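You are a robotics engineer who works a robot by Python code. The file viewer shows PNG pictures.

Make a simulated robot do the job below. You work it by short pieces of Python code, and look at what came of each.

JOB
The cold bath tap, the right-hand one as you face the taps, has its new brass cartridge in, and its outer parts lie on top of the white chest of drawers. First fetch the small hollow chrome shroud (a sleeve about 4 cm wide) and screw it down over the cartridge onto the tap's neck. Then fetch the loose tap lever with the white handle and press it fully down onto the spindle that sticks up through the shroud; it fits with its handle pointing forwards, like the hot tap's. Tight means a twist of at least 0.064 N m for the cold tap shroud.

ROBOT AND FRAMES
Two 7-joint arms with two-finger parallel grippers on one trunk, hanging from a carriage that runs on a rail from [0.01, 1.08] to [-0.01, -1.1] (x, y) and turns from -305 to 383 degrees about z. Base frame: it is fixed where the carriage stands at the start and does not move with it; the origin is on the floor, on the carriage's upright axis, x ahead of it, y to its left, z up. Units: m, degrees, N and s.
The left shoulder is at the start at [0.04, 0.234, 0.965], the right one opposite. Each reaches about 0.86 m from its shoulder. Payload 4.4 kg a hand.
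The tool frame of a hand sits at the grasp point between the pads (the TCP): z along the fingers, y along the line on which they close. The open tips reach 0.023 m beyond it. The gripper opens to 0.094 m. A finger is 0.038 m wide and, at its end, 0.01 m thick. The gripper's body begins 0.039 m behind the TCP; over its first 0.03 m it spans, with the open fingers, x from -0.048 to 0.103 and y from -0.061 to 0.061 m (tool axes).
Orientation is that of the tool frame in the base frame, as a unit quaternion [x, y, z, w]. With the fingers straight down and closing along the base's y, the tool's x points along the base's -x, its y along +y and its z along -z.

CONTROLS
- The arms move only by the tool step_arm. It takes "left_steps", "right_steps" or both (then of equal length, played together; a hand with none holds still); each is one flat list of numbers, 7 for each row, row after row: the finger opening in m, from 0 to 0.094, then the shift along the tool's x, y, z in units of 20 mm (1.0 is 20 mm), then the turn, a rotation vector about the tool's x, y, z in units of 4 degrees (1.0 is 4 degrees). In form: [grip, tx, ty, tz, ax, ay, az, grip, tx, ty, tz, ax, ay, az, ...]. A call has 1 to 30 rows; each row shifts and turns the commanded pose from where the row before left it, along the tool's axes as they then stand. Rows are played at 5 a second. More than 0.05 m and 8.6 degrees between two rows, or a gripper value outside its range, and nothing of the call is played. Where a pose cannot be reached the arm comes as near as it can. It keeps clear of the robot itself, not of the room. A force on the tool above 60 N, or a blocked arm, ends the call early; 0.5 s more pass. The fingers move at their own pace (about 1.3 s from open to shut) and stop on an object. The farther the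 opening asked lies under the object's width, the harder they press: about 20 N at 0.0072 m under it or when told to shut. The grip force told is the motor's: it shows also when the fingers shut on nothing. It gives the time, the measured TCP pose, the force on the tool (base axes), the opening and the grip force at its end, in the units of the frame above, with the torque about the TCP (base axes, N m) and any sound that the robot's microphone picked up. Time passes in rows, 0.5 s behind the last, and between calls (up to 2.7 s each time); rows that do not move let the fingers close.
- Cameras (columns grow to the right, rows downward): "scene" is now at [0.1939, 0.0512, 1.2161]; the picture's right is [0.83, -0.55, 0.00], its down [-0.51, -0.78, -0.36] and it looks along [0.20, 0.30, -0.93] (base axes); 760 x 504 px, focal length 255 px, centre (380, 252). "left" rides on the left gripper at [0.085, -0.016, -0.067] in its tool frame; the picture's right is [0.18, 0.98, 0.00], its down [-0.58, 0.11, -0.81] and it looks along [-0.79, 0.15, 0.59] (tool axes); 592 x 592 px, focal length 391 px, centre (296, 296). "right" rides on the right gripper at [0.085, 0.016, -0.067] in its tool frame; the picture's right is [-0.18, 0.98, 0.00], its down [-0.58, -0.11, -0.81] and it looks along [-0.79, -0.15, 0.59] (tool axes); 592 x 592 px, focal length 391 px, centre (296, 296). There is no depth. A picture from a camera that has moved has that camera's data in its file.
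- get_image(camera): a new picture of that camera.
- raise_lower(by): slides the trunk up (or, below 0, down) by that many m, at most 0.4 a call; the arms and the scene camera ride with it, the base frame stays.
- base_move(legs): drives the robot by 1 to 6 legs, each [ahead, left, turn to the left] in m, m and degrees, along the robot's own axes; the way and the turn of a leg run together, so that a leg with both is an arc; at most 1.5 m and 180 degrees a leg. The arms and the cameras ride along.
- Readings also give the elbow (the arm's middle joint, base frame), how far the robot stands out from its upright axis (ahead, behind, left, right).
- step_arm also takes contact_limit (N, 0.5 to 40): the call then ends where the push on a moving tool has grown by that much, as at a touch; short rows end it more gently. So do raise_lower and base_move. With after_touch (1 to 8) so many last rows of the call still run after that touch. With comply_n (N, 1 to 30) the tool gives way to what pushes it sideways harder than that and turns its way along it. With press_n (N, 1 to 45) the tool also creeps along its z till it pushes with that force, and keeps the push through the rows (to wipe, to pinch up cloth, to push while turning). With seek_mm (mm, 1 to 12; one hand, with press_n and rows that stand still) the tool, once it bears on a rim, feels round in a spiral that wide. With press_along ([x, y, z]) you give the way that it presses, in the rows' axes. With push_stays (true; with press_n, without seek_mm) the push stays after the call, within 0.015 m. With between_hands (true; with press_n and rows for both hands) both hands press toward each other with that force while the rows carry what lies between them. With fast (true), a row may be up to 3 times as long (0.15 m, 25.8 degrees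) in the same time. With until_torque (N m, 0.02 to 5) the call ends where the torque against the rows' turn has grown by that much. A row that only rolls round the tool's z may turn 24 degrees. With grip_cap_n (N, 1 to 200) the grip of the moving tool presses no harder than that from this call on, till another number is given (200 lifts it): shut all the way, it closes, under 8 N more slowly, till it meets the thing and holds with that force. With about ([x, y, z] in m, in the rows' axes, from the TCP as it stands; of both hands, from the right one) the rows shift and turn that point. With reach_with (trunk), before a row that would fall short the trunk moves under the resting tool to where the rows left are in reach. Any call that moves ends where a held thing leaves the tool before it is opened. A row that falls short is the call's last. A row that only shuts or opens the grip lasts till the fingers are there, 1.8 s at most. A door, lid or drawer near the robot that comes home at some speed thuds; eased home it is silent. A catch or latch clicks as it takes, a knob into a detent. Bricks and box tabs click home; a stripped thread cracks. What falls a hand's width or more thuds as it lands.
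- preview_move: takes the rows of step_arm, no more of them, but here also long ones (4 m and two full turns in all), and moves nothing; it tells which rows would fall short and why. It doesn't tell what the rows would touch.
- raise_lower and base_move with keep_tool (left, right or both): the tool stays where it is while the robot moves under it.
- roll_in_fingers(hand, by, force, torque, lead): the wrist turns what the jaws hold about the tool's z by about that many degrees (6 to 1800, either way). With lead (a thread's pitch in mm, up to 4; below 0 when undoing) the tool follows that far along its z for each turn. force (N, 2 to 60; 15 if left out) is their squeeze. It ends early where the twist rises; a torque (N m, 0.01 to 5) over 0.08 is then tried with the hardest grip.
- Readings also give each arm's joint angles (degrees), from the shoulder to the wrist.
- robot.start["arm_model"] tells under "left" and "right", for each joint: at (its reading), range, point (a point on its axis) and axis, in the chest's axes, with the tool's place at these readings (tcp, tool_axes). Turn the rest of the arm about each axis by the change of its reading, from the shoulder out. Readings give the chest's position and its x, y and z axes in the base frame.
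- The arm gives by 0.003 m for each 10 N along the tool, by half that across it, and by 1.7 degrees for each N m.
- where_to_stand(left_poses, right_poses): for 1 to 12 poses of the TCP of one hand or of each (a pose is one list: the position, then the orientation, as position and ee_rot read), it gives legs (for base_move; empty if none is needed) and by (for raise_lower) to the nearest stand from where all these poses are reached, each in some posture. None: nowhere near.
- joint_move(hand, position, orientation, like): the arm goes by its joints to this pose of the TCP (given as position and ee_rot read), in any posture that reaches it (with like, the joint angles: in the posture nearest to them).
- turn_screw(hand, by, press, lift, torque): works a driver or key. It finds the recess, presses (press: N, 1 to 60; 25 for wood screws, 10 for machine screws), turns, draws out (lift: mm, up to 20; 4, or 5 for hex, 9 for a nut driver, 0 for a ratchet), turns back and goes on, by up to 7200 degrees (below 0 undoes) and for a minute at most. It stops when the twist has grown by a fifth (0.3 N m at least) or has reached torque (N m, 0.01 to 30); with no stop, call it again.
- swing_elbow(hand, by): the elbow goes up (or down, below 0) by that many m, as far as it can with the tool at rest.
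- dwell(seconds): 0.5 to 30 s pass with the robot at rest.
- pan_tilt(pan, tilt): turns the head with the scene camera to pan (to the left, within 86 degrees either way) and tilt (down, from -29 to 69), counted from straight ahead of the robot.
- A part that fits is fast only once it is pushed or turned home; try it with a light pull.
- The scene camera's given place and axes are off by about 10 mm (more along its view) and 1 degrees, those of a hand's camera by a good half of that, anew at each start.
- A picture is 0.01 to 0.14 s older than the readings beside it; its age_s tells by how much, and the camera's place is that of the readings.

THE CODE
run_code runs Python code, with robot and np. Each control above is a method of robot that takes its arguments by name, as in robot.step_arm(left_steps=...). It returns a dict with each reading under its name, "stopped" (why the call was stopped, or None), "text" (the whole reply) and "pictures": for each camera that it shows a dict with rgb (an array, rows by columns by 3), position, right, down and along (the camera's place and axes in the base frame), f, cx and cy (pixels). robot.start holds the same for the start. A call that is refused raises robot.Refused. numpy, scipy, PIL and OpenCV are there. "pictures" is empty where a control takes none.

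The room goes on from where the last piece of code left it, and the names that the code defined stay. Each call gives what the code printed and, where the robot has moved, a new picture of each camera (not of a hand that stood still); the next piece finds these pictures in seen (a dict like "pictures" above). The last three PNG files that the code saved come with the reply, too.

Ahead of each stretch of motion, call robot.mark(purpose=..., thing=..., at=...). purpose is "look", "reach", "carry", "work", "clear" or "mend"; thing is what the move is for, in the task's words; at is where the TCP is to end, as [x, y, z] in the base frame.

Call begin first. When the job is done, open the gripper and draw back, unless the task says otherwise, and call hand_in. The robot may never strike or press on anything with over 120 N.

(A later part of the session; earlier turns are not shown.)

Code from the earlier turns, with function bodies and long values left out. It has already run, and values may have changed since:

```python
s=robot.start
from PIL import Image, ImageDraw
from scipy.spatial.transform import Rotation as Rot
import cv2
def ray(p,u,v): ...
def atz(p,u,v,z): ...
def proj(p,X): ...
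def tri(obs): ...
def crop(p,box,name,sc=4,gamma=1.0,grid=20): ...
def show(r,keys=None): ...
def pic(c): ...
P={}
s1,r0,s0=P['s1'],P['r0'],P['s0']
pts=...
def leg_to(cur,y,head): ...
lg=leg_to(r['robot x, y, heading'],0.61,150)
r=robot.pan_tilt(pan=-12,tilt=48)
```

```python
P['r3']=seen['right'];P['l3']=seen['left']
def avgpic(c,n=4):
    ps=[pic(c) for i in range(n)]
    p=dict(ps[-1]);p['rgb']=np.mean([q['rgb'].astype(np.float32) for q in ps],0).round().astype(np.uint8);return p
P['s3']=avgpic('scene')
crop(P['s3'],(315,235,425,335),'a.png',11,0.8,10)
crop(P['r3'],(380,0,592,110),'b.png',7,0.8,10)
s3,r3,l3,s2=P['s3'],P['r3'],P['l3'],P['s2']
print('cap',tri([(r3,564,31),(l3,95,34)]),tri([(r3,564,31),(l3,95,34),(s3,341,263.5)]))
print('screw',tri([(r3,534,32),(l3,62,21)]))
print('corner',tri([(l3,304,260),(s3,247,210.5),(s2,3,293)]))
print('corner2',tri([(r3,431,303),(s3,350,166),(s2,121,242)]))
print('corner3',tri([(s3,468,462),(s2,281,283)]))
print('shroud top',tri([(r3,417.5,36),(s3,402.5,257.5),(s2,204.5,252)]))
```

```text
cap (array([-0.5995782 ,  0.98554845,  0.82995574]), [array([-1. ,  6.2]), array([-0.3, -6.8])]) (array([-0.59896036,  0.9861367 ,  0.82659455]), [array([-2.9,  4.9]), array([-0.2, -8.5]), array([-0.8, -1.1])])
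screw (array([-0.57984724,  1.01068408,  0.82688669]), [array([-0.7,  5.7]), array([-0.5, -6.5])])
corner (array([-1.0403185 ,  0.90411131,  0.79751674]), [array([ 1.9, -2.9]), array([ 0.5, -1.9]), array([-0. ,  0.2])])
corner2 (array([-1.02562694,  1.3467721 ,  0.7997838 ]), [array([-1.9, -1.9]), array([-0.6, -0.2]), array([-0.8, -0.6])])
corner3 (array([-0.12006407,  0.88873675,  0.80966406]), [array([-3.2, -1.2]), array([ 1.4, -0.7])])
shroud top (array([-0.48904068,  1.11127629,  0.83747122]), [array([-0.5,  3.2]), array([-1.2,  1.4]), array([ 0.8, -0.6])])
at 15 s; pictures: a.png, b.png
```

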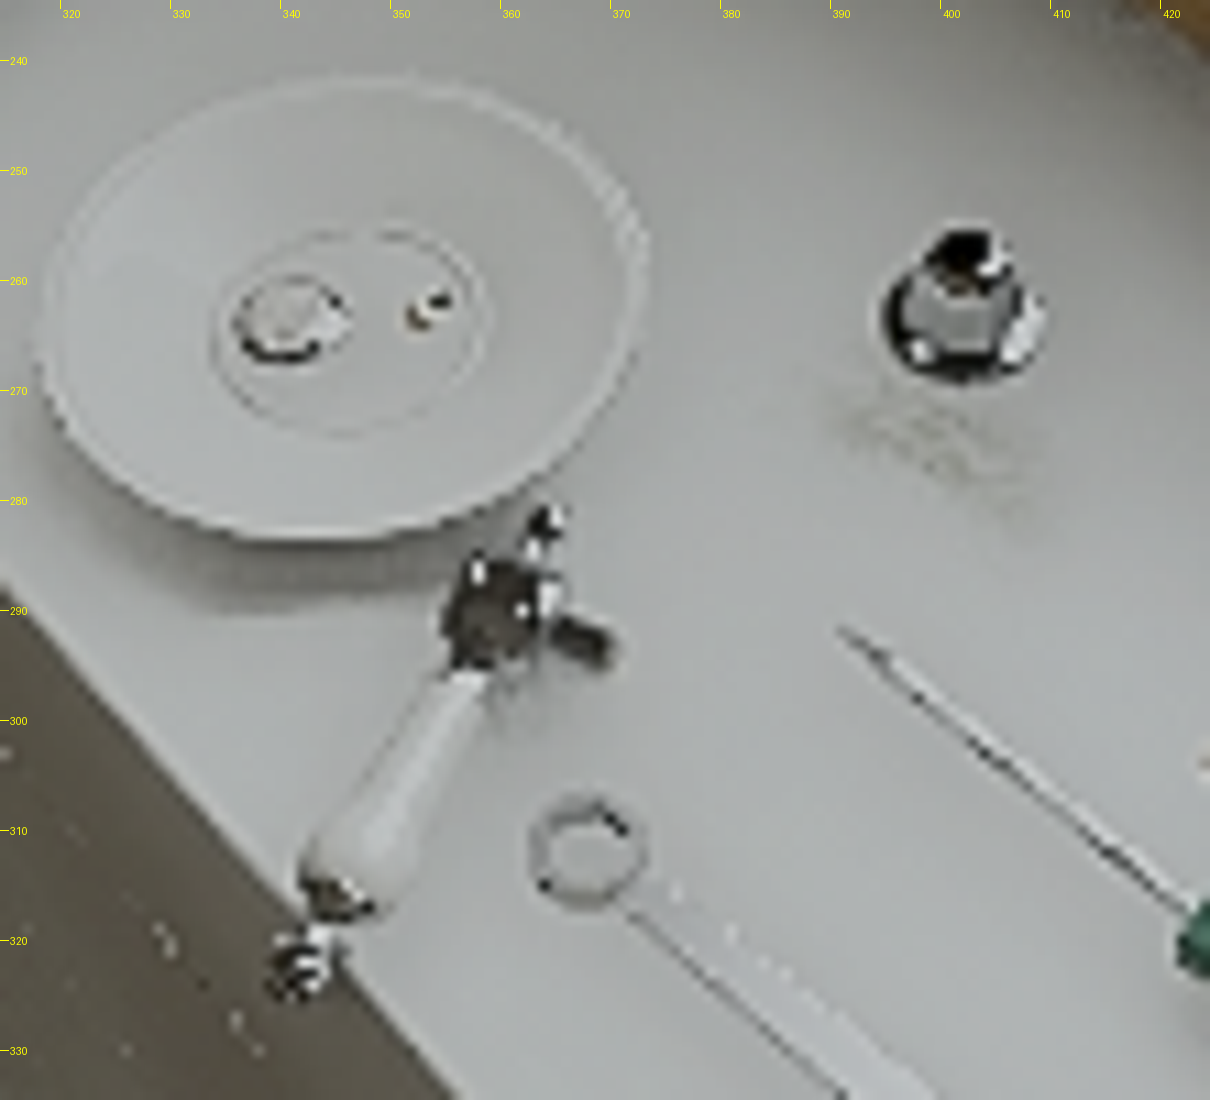

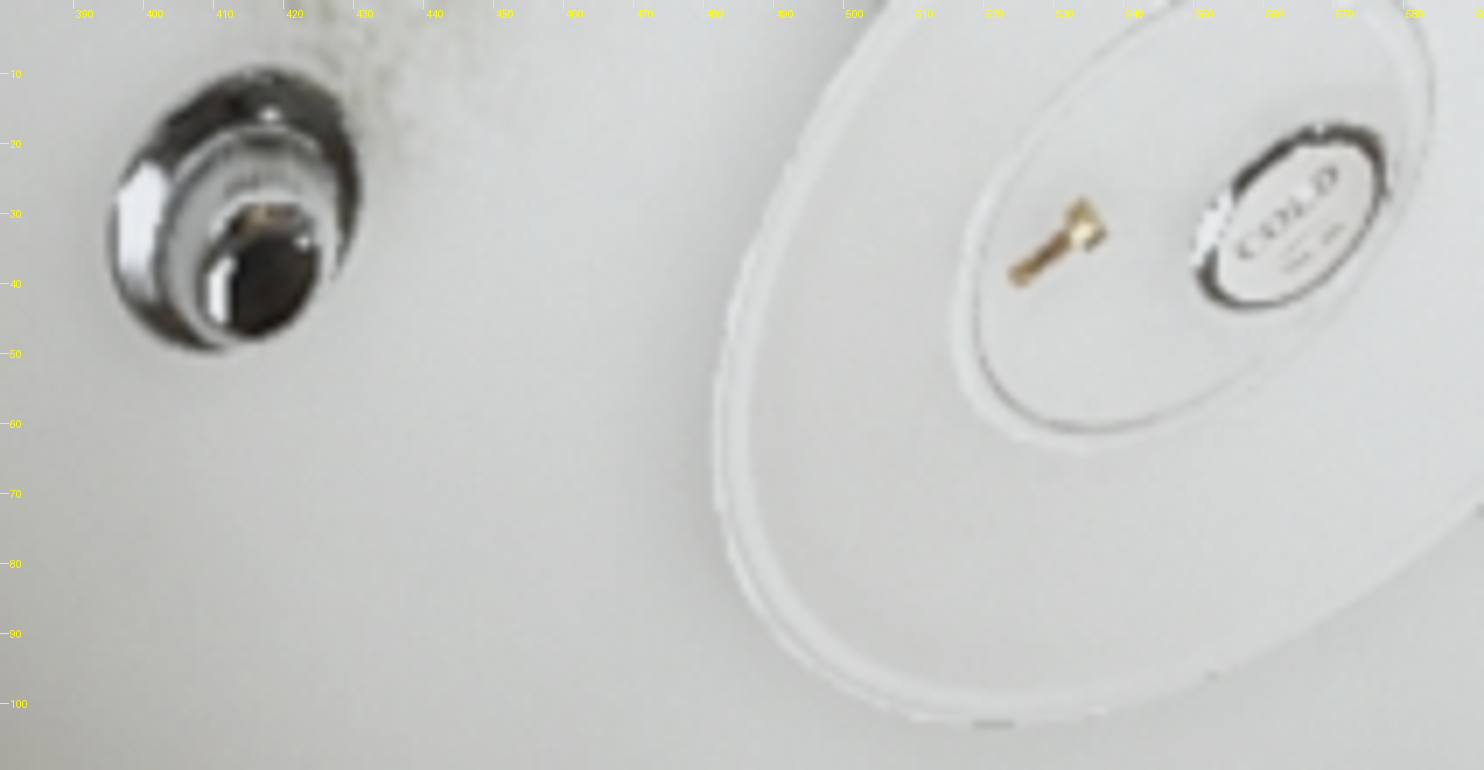

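```python
for nm,a,b in [('hub',(359.5,290),(181,271)),('stem end',(369.5,293.5),(190,270.5)),('tipball',(341.5,322.5),(178,284)),('bulb',(347,312),(179,279))]:
    print(nm,tri([(s3,*a),(s2,*b)]),np.round(atz(s3,*a,0.816),4))
print('backball',atz(s3,364,282,0.816))
print('jug spout',tri([(s3,441,211),(r3,333,145),(s2,216,218)]))
print('jug top ctr',tri([(s3,467,227),(r3,286,81)]))
print('ring',atz(s3,368,312,0.807),'saucer',atz(s3,346,263,0.82),atz(s3,362,279,0.82))
print('spray',tri([(s3,590,222),(s2,277,189)]))
AM=robot.start['arm_model']
def fk(hand,q,full=False):
    m=AM[hand];R=np.eye(3);t=np.zeros(3);pts=[]
    for i in range(7):
        a=np.array(m['axis'][i]);a=a/np.linalg.norm(a);p=np.array(m['point'][i])
        pts.append(R@p+t)
        Ri=Rot.from_rotvec(a*np.radians(q[i]-m['at'][i])).as_matrix()
        t=R@(p-Ri@p)+t;R=R@Ri
    T=R@np.array(m['tcp'])+t;Rt=R@np.array(m['tool_axes']).T
    return (T,Rt,pts) if full else (T,Rt)
def state():
    return robot.get_image(camera='scene')
def pose(r,h): return np.array(r[h+'_position']),Rot.from_quat(r[h+'_ee_rot'])
def frame(z,x):
    z=np.array(z,float);z/=np.linalg.norm(z);x=np.array(x,float);x-=z*(x@z);x/=np.linalg.norm(x)
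    return Rot.from_matrix(np.c_[x,np.cross(z,x),z])
def azv(a): return np.array([np.cos(np.radians(a)),np.sin(np.radians(a)),0])
def down(a): return frame([0,0,-1],azv(a))
def path(p0,R0,p1,R1,n,via=None,ease=True):
    out=[];rv=(R0.inv()*R1).as_rotvec()
    C=[np.array(p0)]+[np.array(v) for v in (via or [])]+[np.array(p1)]
    for i in range(n+1):
        t=i/n
        if ease: t=0.4*t+0.6*(3*t*t-2*t**3)
        c=C
        while len(c)>1: c=[(1-t)*c[j]+t*c[j+1] for j in range(len(c)-1)]
        out.append((c[0],R0*Rot.from_rotvec(rv*t)))
    return out
def rows(pp,g):
    o=[];n=len(pp)-1
    for i in range(n):
        (p,R),(p2,R2)=pp[i],pp[i+1]
        gi=g[i] if hasattr(g,'__len__') else g
        o+= [float(gi)]+list(map(float,R.inv().apply(p2-p)/0.02))+list(map(float,np.degrees((R.inv()*R2).as_rotvec())/4))
    return o
st=state();show(st)
```

```text
hub (array([-0.49757881,  0.96726316,  0.82574501]), [array([-1.1, -0.4]), array([ 1.1, -0. ])]) [-0.5     0.9721  0.816 ]
stem end (array([-0.47627089,  0.98152195,  0.81918365]), [array([-1.2, -0.4]), array([ 1.1, -0.1])]) [-0.4749  0.9841  0.816 ]
tipball (array([-0.45839231,  0.88268607,  0.82152175]), [array([-0.8, -0.3]), array([ 0.8, -0. ])]) [-0.4591  0.8848  0.816 ]
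bulb (array([-0.46841028,  0.90692028,  0.82689342]), [array([-0.8, -0.3]), array([ 0.7, -0. ])]) [-0.4719  0.9106  0.816 ]
backball [-0.51121776  0.99657288  0.816     ]
jug spout (array([-0.47228823,  1.22521901,  0.94728821]), [array([-1.2,  0.8]), array([-1.2,  0.9]), array([ 0.3, -0.4])])
jug top ctr (array([-0.38488967,  1.21234551,  0.96149484]), [array([0.1, 0.1]), array([0.3, 0.3])])
ring [-0.44209605  0.95055002  0.807     ] saucer [-0.59135814  0.99932642  0.82      ] [-0.51978112  0.99718083  0.82      ]
spray (array([-0.2017994,  1.2663697,  1.0622482]), [array([-3.5,  0.7]), array([ 0.8, -0.7])])
stopped None
taken
at 15 s; pictures: none, as the robot has not moved
```

```python
show(r,['position','rot'])
pr,Rr=pose(r,'right');pl,Rl=pose(r,'left')
n=14
rr=rows(path(pr,Rr,[-0.478,1.100,0.965],down(-42),n,via=[[-0.45,1.09,1.15]]),np.linspace(0.094,0.066,n))
ll=rows(path(pl,Rl,[-0.470,0.905,0.955],down(-65),n,via=[[-0.49,0.86,1.12]]),np.linspace(0.094,0.066,n))
pv=robot.preview_move(left_steps=ll,right_steps=rr);print(pv['text'])
```

```text
left_position [-0.6, 0.7651, 1.2236]
left_ee_rot [0.965, -0.262, 0.0, 0.0]
right_position [-0.3281, 1.1478, 1.2633]
right_ee_rot [0.965, -0.262, 0.0, 0.0]
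chest position [0.0054, 0.6256, 1.0851]
every row is in reach
at 15 s; pictures: scene
```

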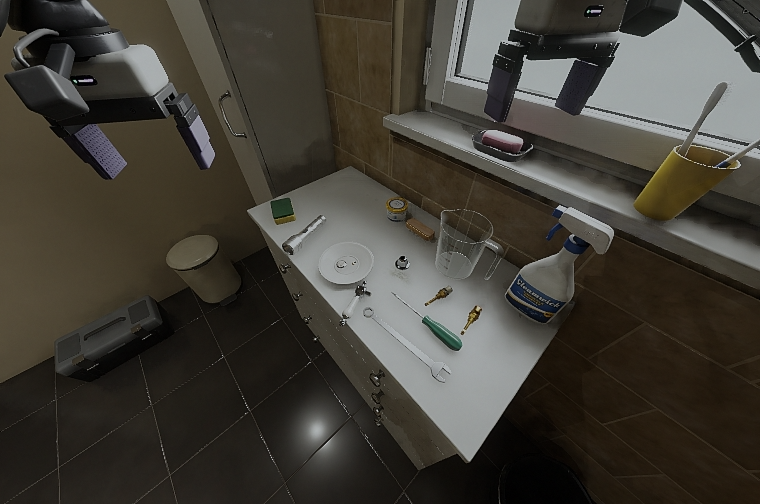

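```python
robot.mark(purpose="reach",thing="chrome shroud",at=[-0.49,1.11,0.83])
r=robot.step_arm(left_steps=ll,right_steps=rr);print(r['text'])
RD={}
def snap(tag,r,cams=('scene','right','left'),n=3):
    RD[tag]=r
    for c in cams:
        p=avgpic(c,n);P[c[0]+tag]=p
        if c!='scene': p['tcp']=np.array(r[c+'_position']);p['q']=np.array(r[c+'_ee_rot']);p['w']=r[c+'_gripper_width']
        p['cam']=c
snap('4',r)
crop(P['r4'],(0,0,592,592),'a.png',2,0.7,50)
crop(P['l4'],(0,0,592,592),'b.png',2,0.7,50)
crop(P['s4'],(0,0,760,504),'c.png',2,0.7,50)
```

```text
time_s: 18.8
left_position: [-0.4701, 0.9057, 0.9564]
left_ee_rot: [0.844, -0.536, -0.001, 0.0]
left_force: [-0.3, 0.9, 0.5]
left_wrist_torque: [0.03, -0.05, -0.02]
left_gripper_width: 0.0652
left_grasp_force: 0.0
left_joint angles: [100.2, 13.4, -99.4, 83.7, 100.5, -84.2, 34.6]
left_elbow: [-0.4906, 0.5828, 1.1447]
right_position: [-0.4776, 1.101, 0.9642]
right_ee_rot: [0.933, -0.36, 0.001, -0.002]
right_force: [-0.4, -0.3, 0.1]
right_wrist_torque: [-0.05, -0.01, 0.04]
right_gripper_width: 0.0656
right_grasp_force: 0.1
right_joint angles: [104.6, 21.9, -111.7, 65.3, -70.9, 81.7, -128.9]
right_elbow: [-0.155, 1.1209, 1.1649]
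left joints allow a turn about the tool's z of: [200.0, -140.0]
right joints allow a turn about the tool's z of: [310.0, -40.0]
trunk travel left (down, up): [-0.382, 0.388]
robot x, y, heading: [0.0039, 0.6238, 149.6]
stands out: [0.713, 0.094, 0.362, 0.43]
chest position: [0.0054, 0.6256, 1.0855]
chest axes: [[-0.8626, 0.5059, 0.0], [-0.5059, -0.8626, 0.0], [0.0, 0.0, 1.0]]
head pan, tilt: [-12.1, 48.0]
at 19 s; pictures: scene, right, left, a.png, b.png, c.png
```

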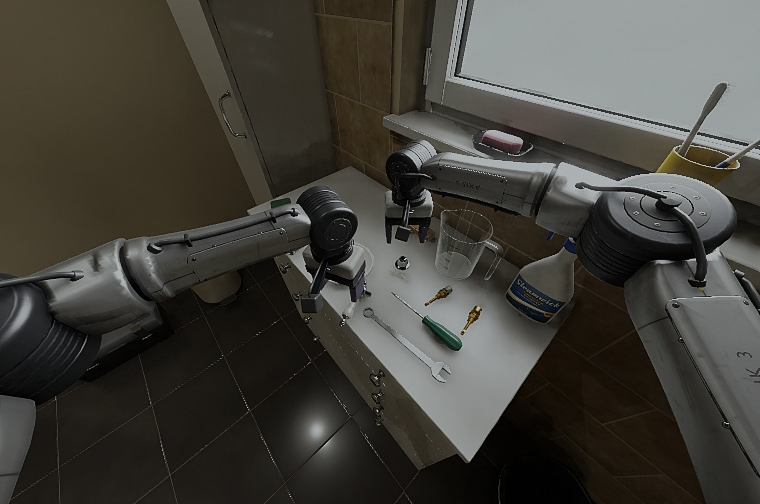

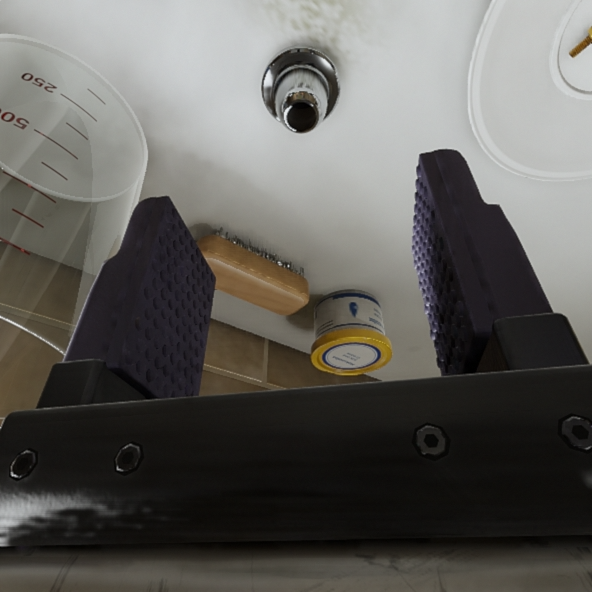

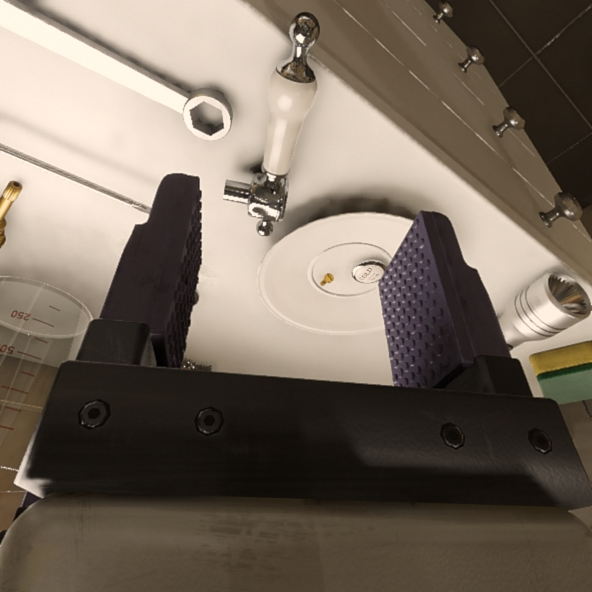

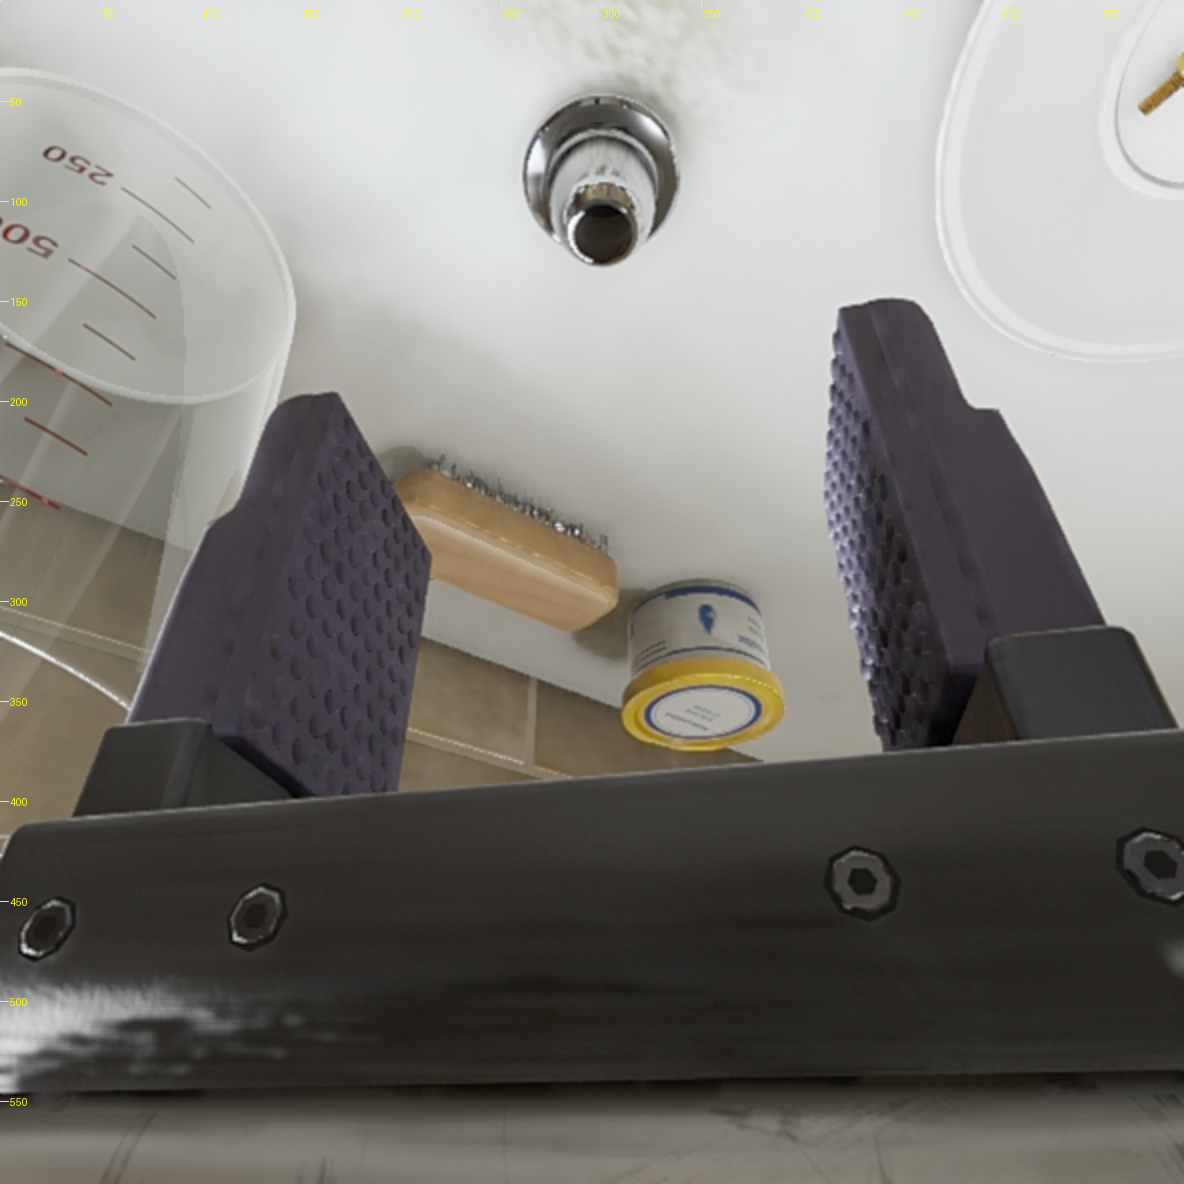

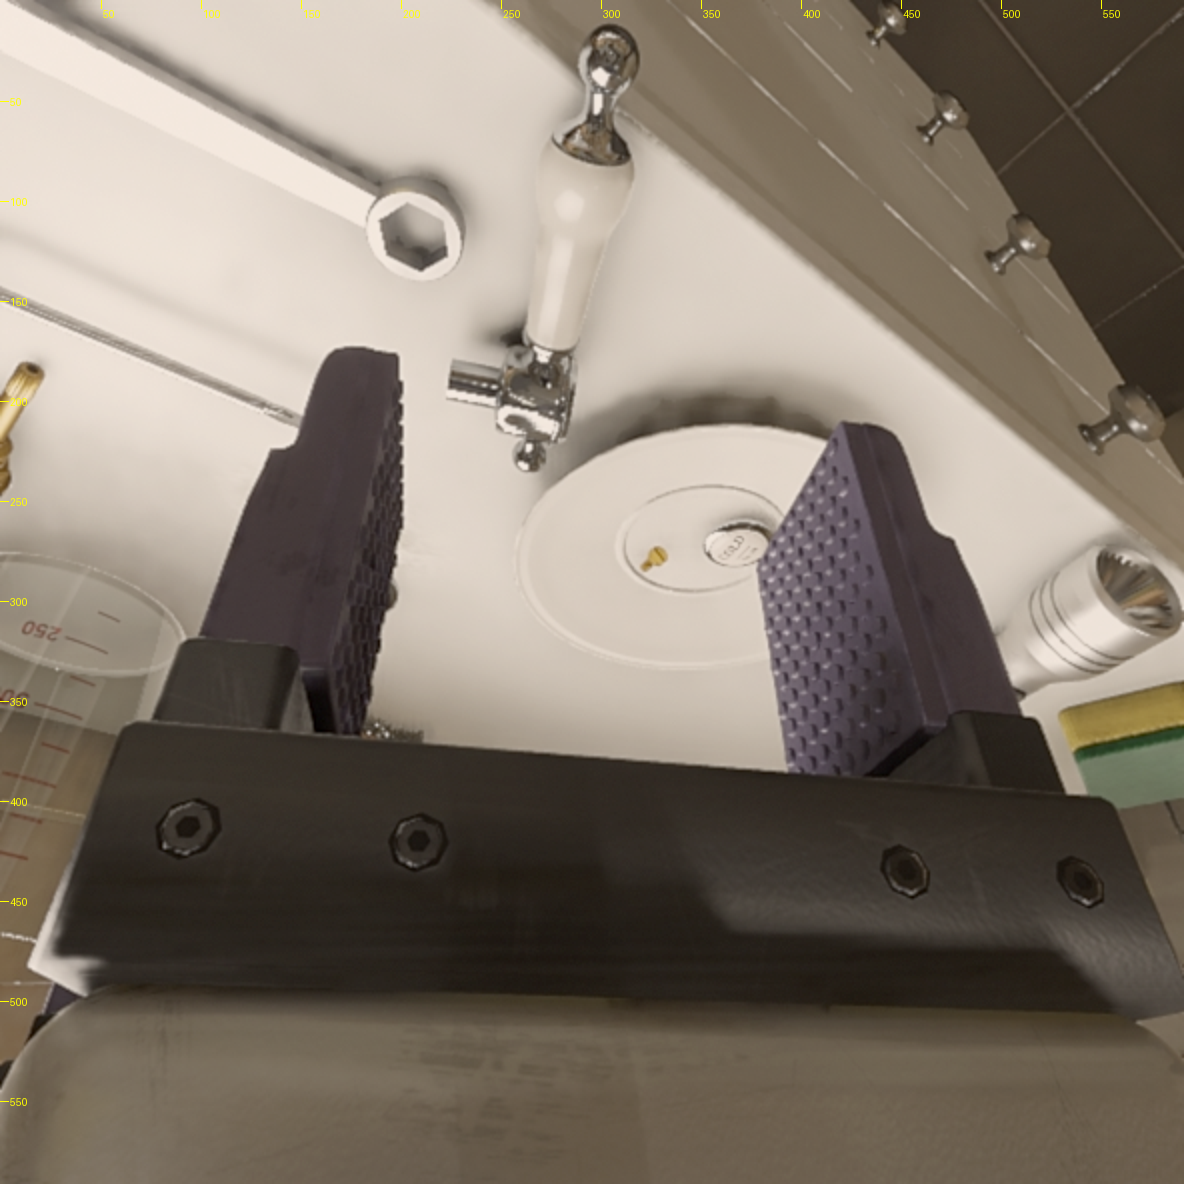

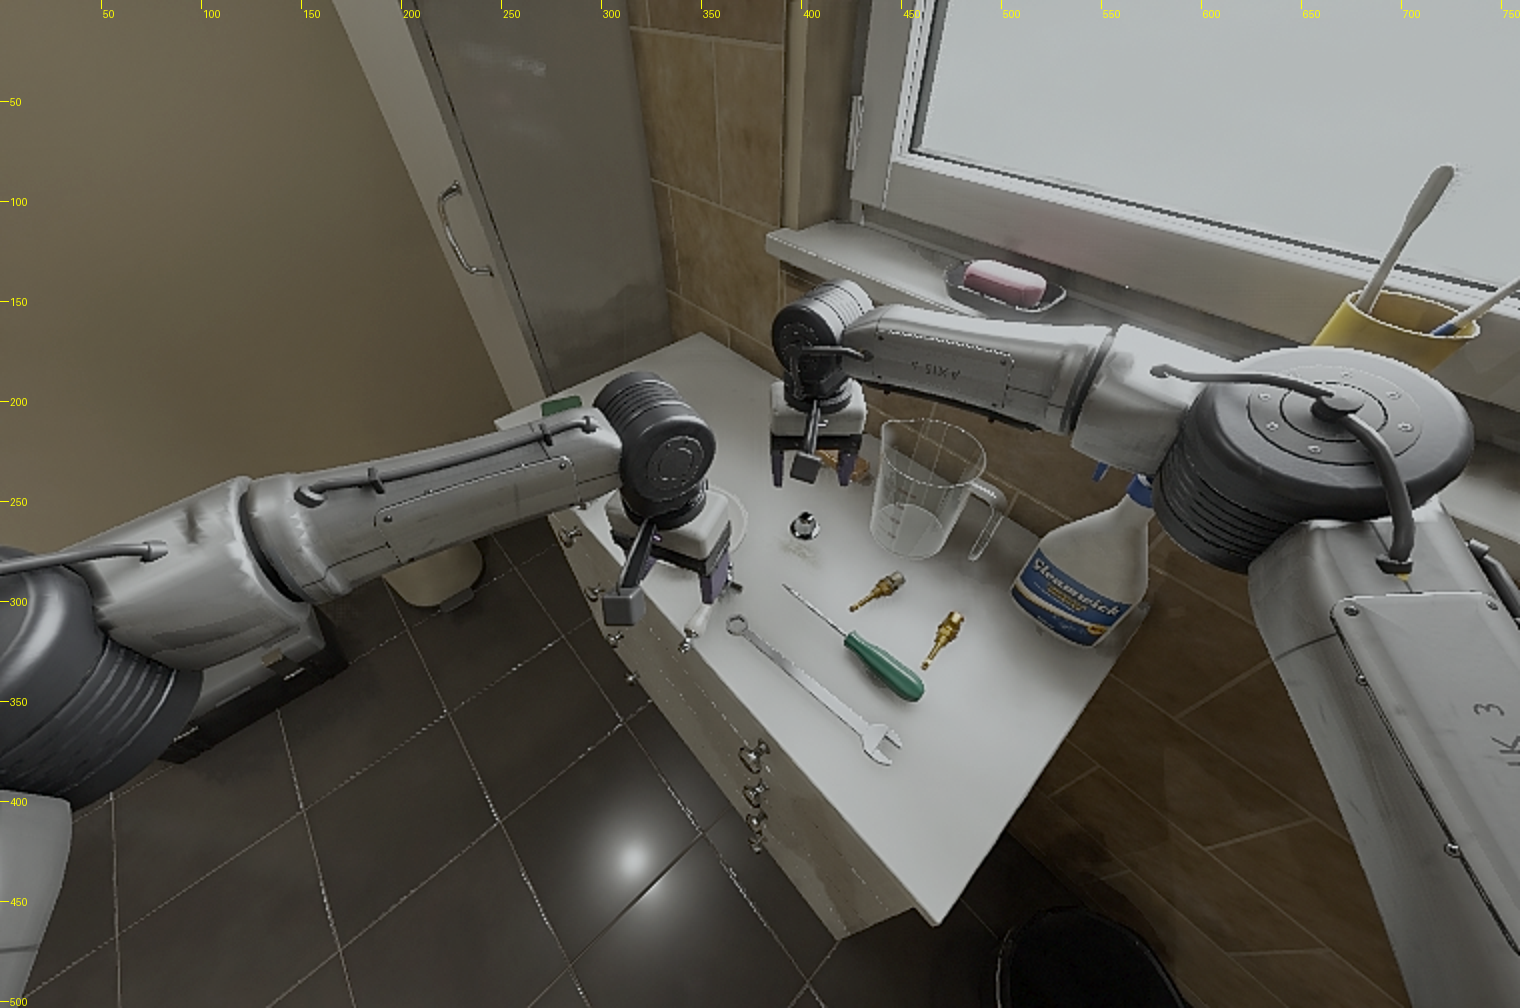

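```python
def mosaic(items,name,half=14,sc=10,gamma=0.55,cols=4):
    W=2*half*sc;n=len(items);M=Image.new('RGB',(cols*(W+4),((n+cols-1)//cols)*(W+4)))
    for i,(k,u,v) in enumerate(items):
        im=cv2.copyMakeBorder(P[k]['rgb'],50,50,50,50,cv2.BORDER_CONSTANT)
        x0=int(round(u))-half;y0=int(round(v))-half
        a=im[y0+50:y0+50+2*half,x0+50:x0+50+2*half].astype(np.float32)
        a=(a-a.min())/(a.max()-a.min()+1e-6)
        I=Image.fromarray((a**gamma*255).astype(np.uint8)).resize((W,W),Image.BICUBIC);D=ImageDraw.Draw(I)
        X=(u-x0+0.5)*sc;Y=(v-y0+0.5)*sc
        D.line([(X-8,Y),(X+8,Y)],fill=(255,0,0));D.line([(X,Y-8),(X,Y+8)],fill=(255,0,0))
        D.text((3,3),f'{k} {u:.1f},{v:.1f}',fill=(0,255,0))
        M.paste(I,((i%cols)*(W+4),(i//cols)*(W+4)))
    M.save(name)
mosaic([('r4',23,464),('r4',128,458),('r4',431,441),('r4',579,431),('l4',94,414),('l4',209,421),('l4',452,435),('l4',540,440),
('r3',121,204),('r3',177,282),('r3',481,143),('r0',459,245),('r4',167,196),('r4',215,277),('r4',419,154),('r4',412,247),
('l0',146,168),('l0',159,256),('l0',464,217),('l0',414,288),('l4',199,177),('l4',201,259),('l4',420,211),('l4',378,284)],'a.png',cols=4,half=16,sc=9)
crop(P['r4'],(250,35,350,145),'b.png',10,0.7,10)
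crop(P['l4'],(170,0,350,250),'c.png',5,0.9,10)
```

```text
at 19 s; pictures: a.png, b.png, c.png
```

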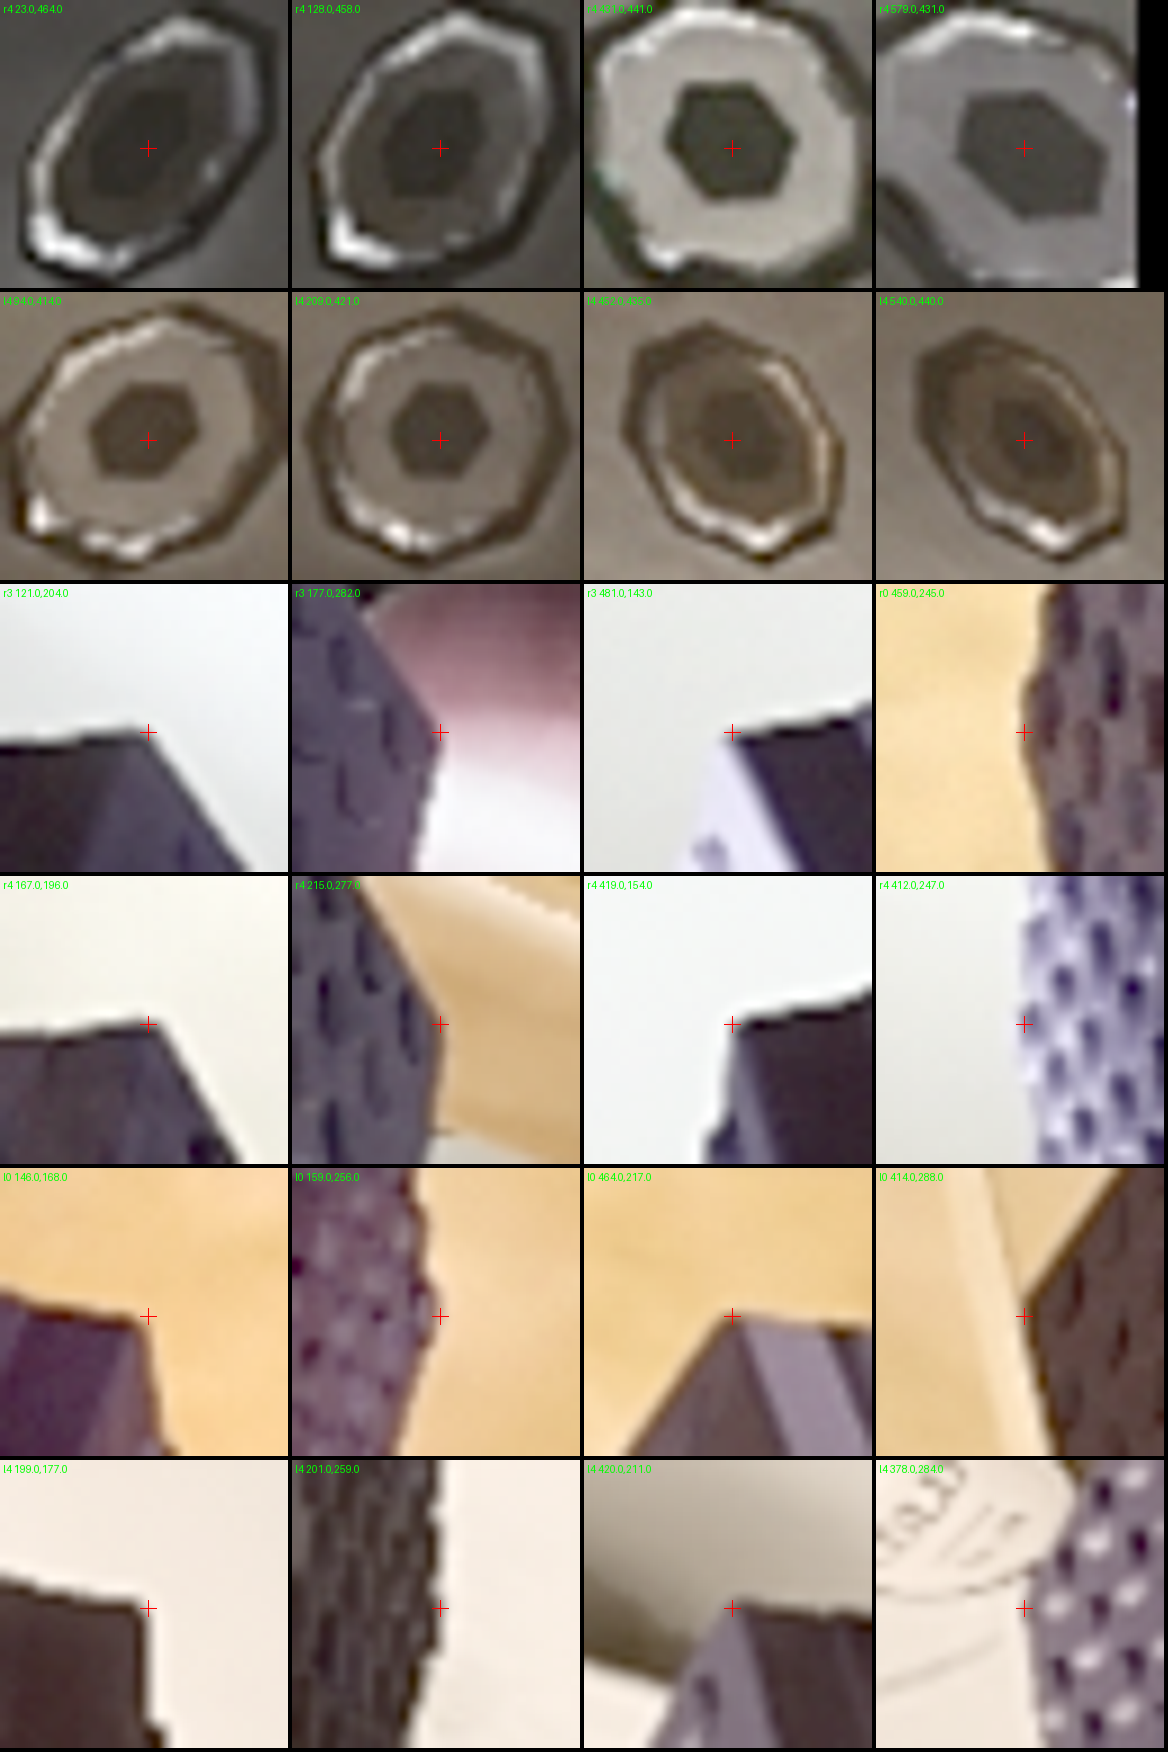

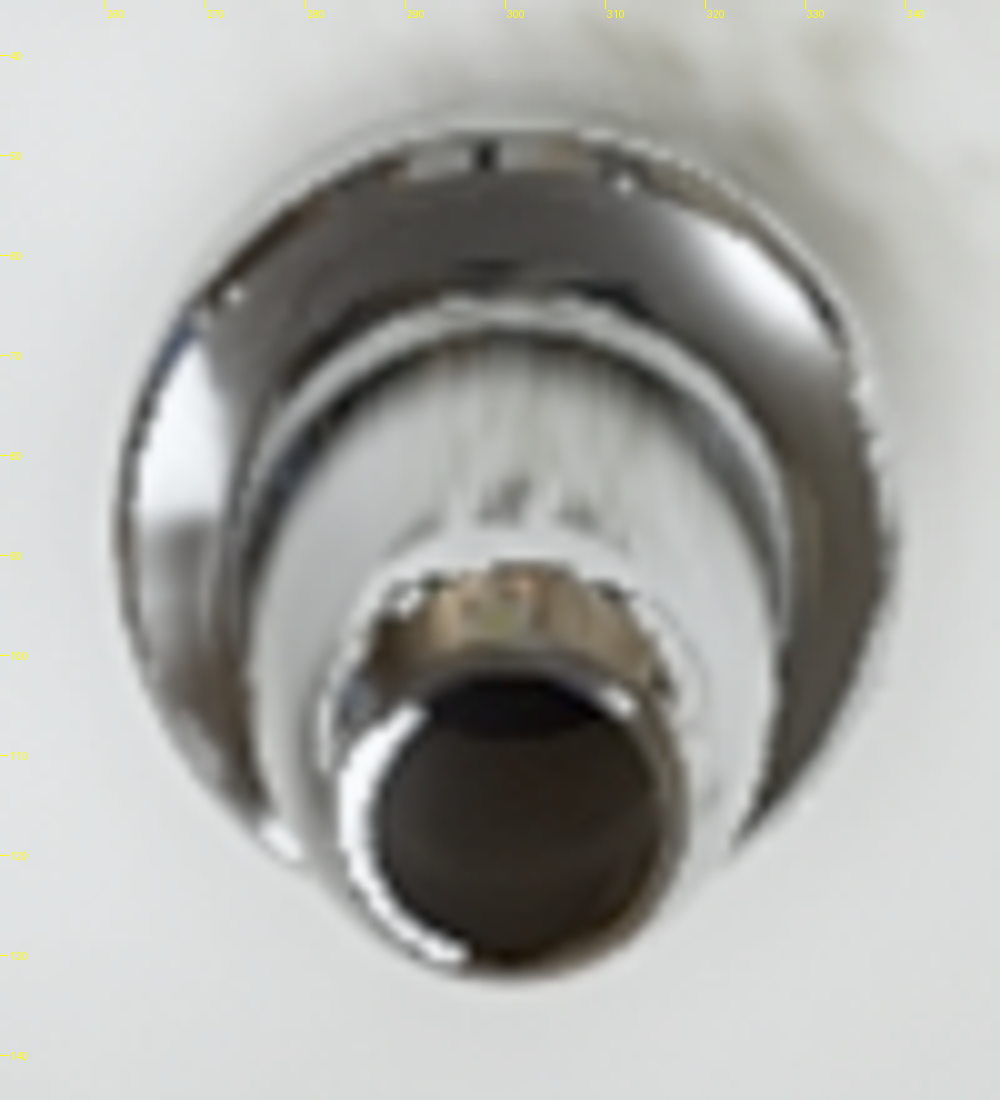

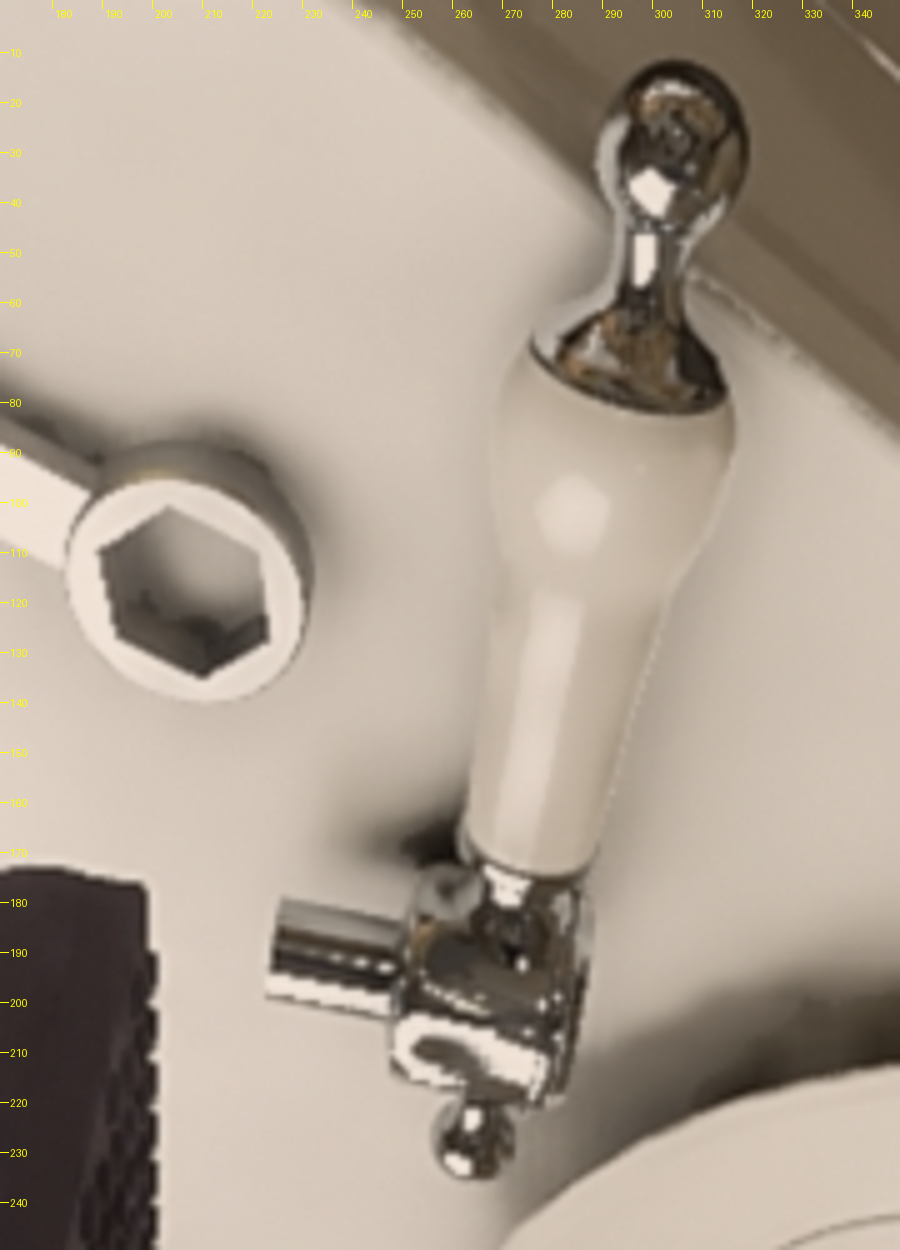

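```python
for k in ('s0','s1','s2','s3'):P[k]['cam']='scene'
for k,h,p,q,w in [('r0','right',s['right_position'],s['right_ee_rot'],0.094),('l0','left',s['left_position'],s['left_ee_rot'],0.0942),('r3','right',[-0.3281,1.1478,1.2633],[0.965,-0.262,0,0],0.094),('l3','left',[-0.6,0.7651,1.2236],[0.965,-0.262,0,0],0.0942)]:
    P[k].update(cam=h,tcp=np.array(p),q=np.array(q),w=w)
def CM(p): return np.c_[p['right'],p['down'],p['along']]
for k in ('r0','r3','r4','l0','l3','l4'):
    p=P[k];R=Rot.from_quat(p['q']).inv()
    print(k,np.round(R.apply(p['position']-p['tcp']),4),np.round((R.as_matrix()@CM(p)).T.ravel(),4))
crop(P['r3'],(200,0,592,330),'a.png',3,0.8,20)
crop(P['l3'],(0,0,330,280),'b.png',4,0.8,20)
```

```text
r0 [ 0.0827  0.0169 -0.066 ] [-1.860e-01  9.825e-01  5.000e-04 -5.809e-01 -1.096e-01 -8.066e-01
 -7.925e-01 -1.503e-01  5.911e-01]
r3 [ 0.0855  0.0133 -0.066 ] [-1.848e-01  9.828e-01 -4.000e-04 -5.807e-01 -1.095e-01 -8.067e-01
 -7.929e-01 -1.489e-01  5.910e-01]
r4 [ 0.0852  0.0151 -0.0655] [-1.817e-01  9.835e-01 -6.000e-04 -5.824e-01 -1.081e-01 -8.057e-01
 -7.923e-01 -1.461e-01  5.923e-01]
l0 [ 0.0843 -0.0148 -0.0661] [ 0.1842  0.9829  0.0018 -0.5805  0.1102 -0.8068 -0.7932  0.1476  0.5908]
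l3 [ 0.0851 -0.0168 -0.0667] [ 1.852e-01  9.827e-01  3.000e-04 -5.813e-01  1.099e-01 -8.061e-01
 -7.922e-01  1.492e-01  5.917e-01]
l4 [ 0.0858 -0.017  -0.0684] [ 0.1827  0.9831 -0.001  -0.5818  0.1074 -0.8062 -0.7925  0.1479  0.5916]
at 19 s; pictures: a.png, b.png
```

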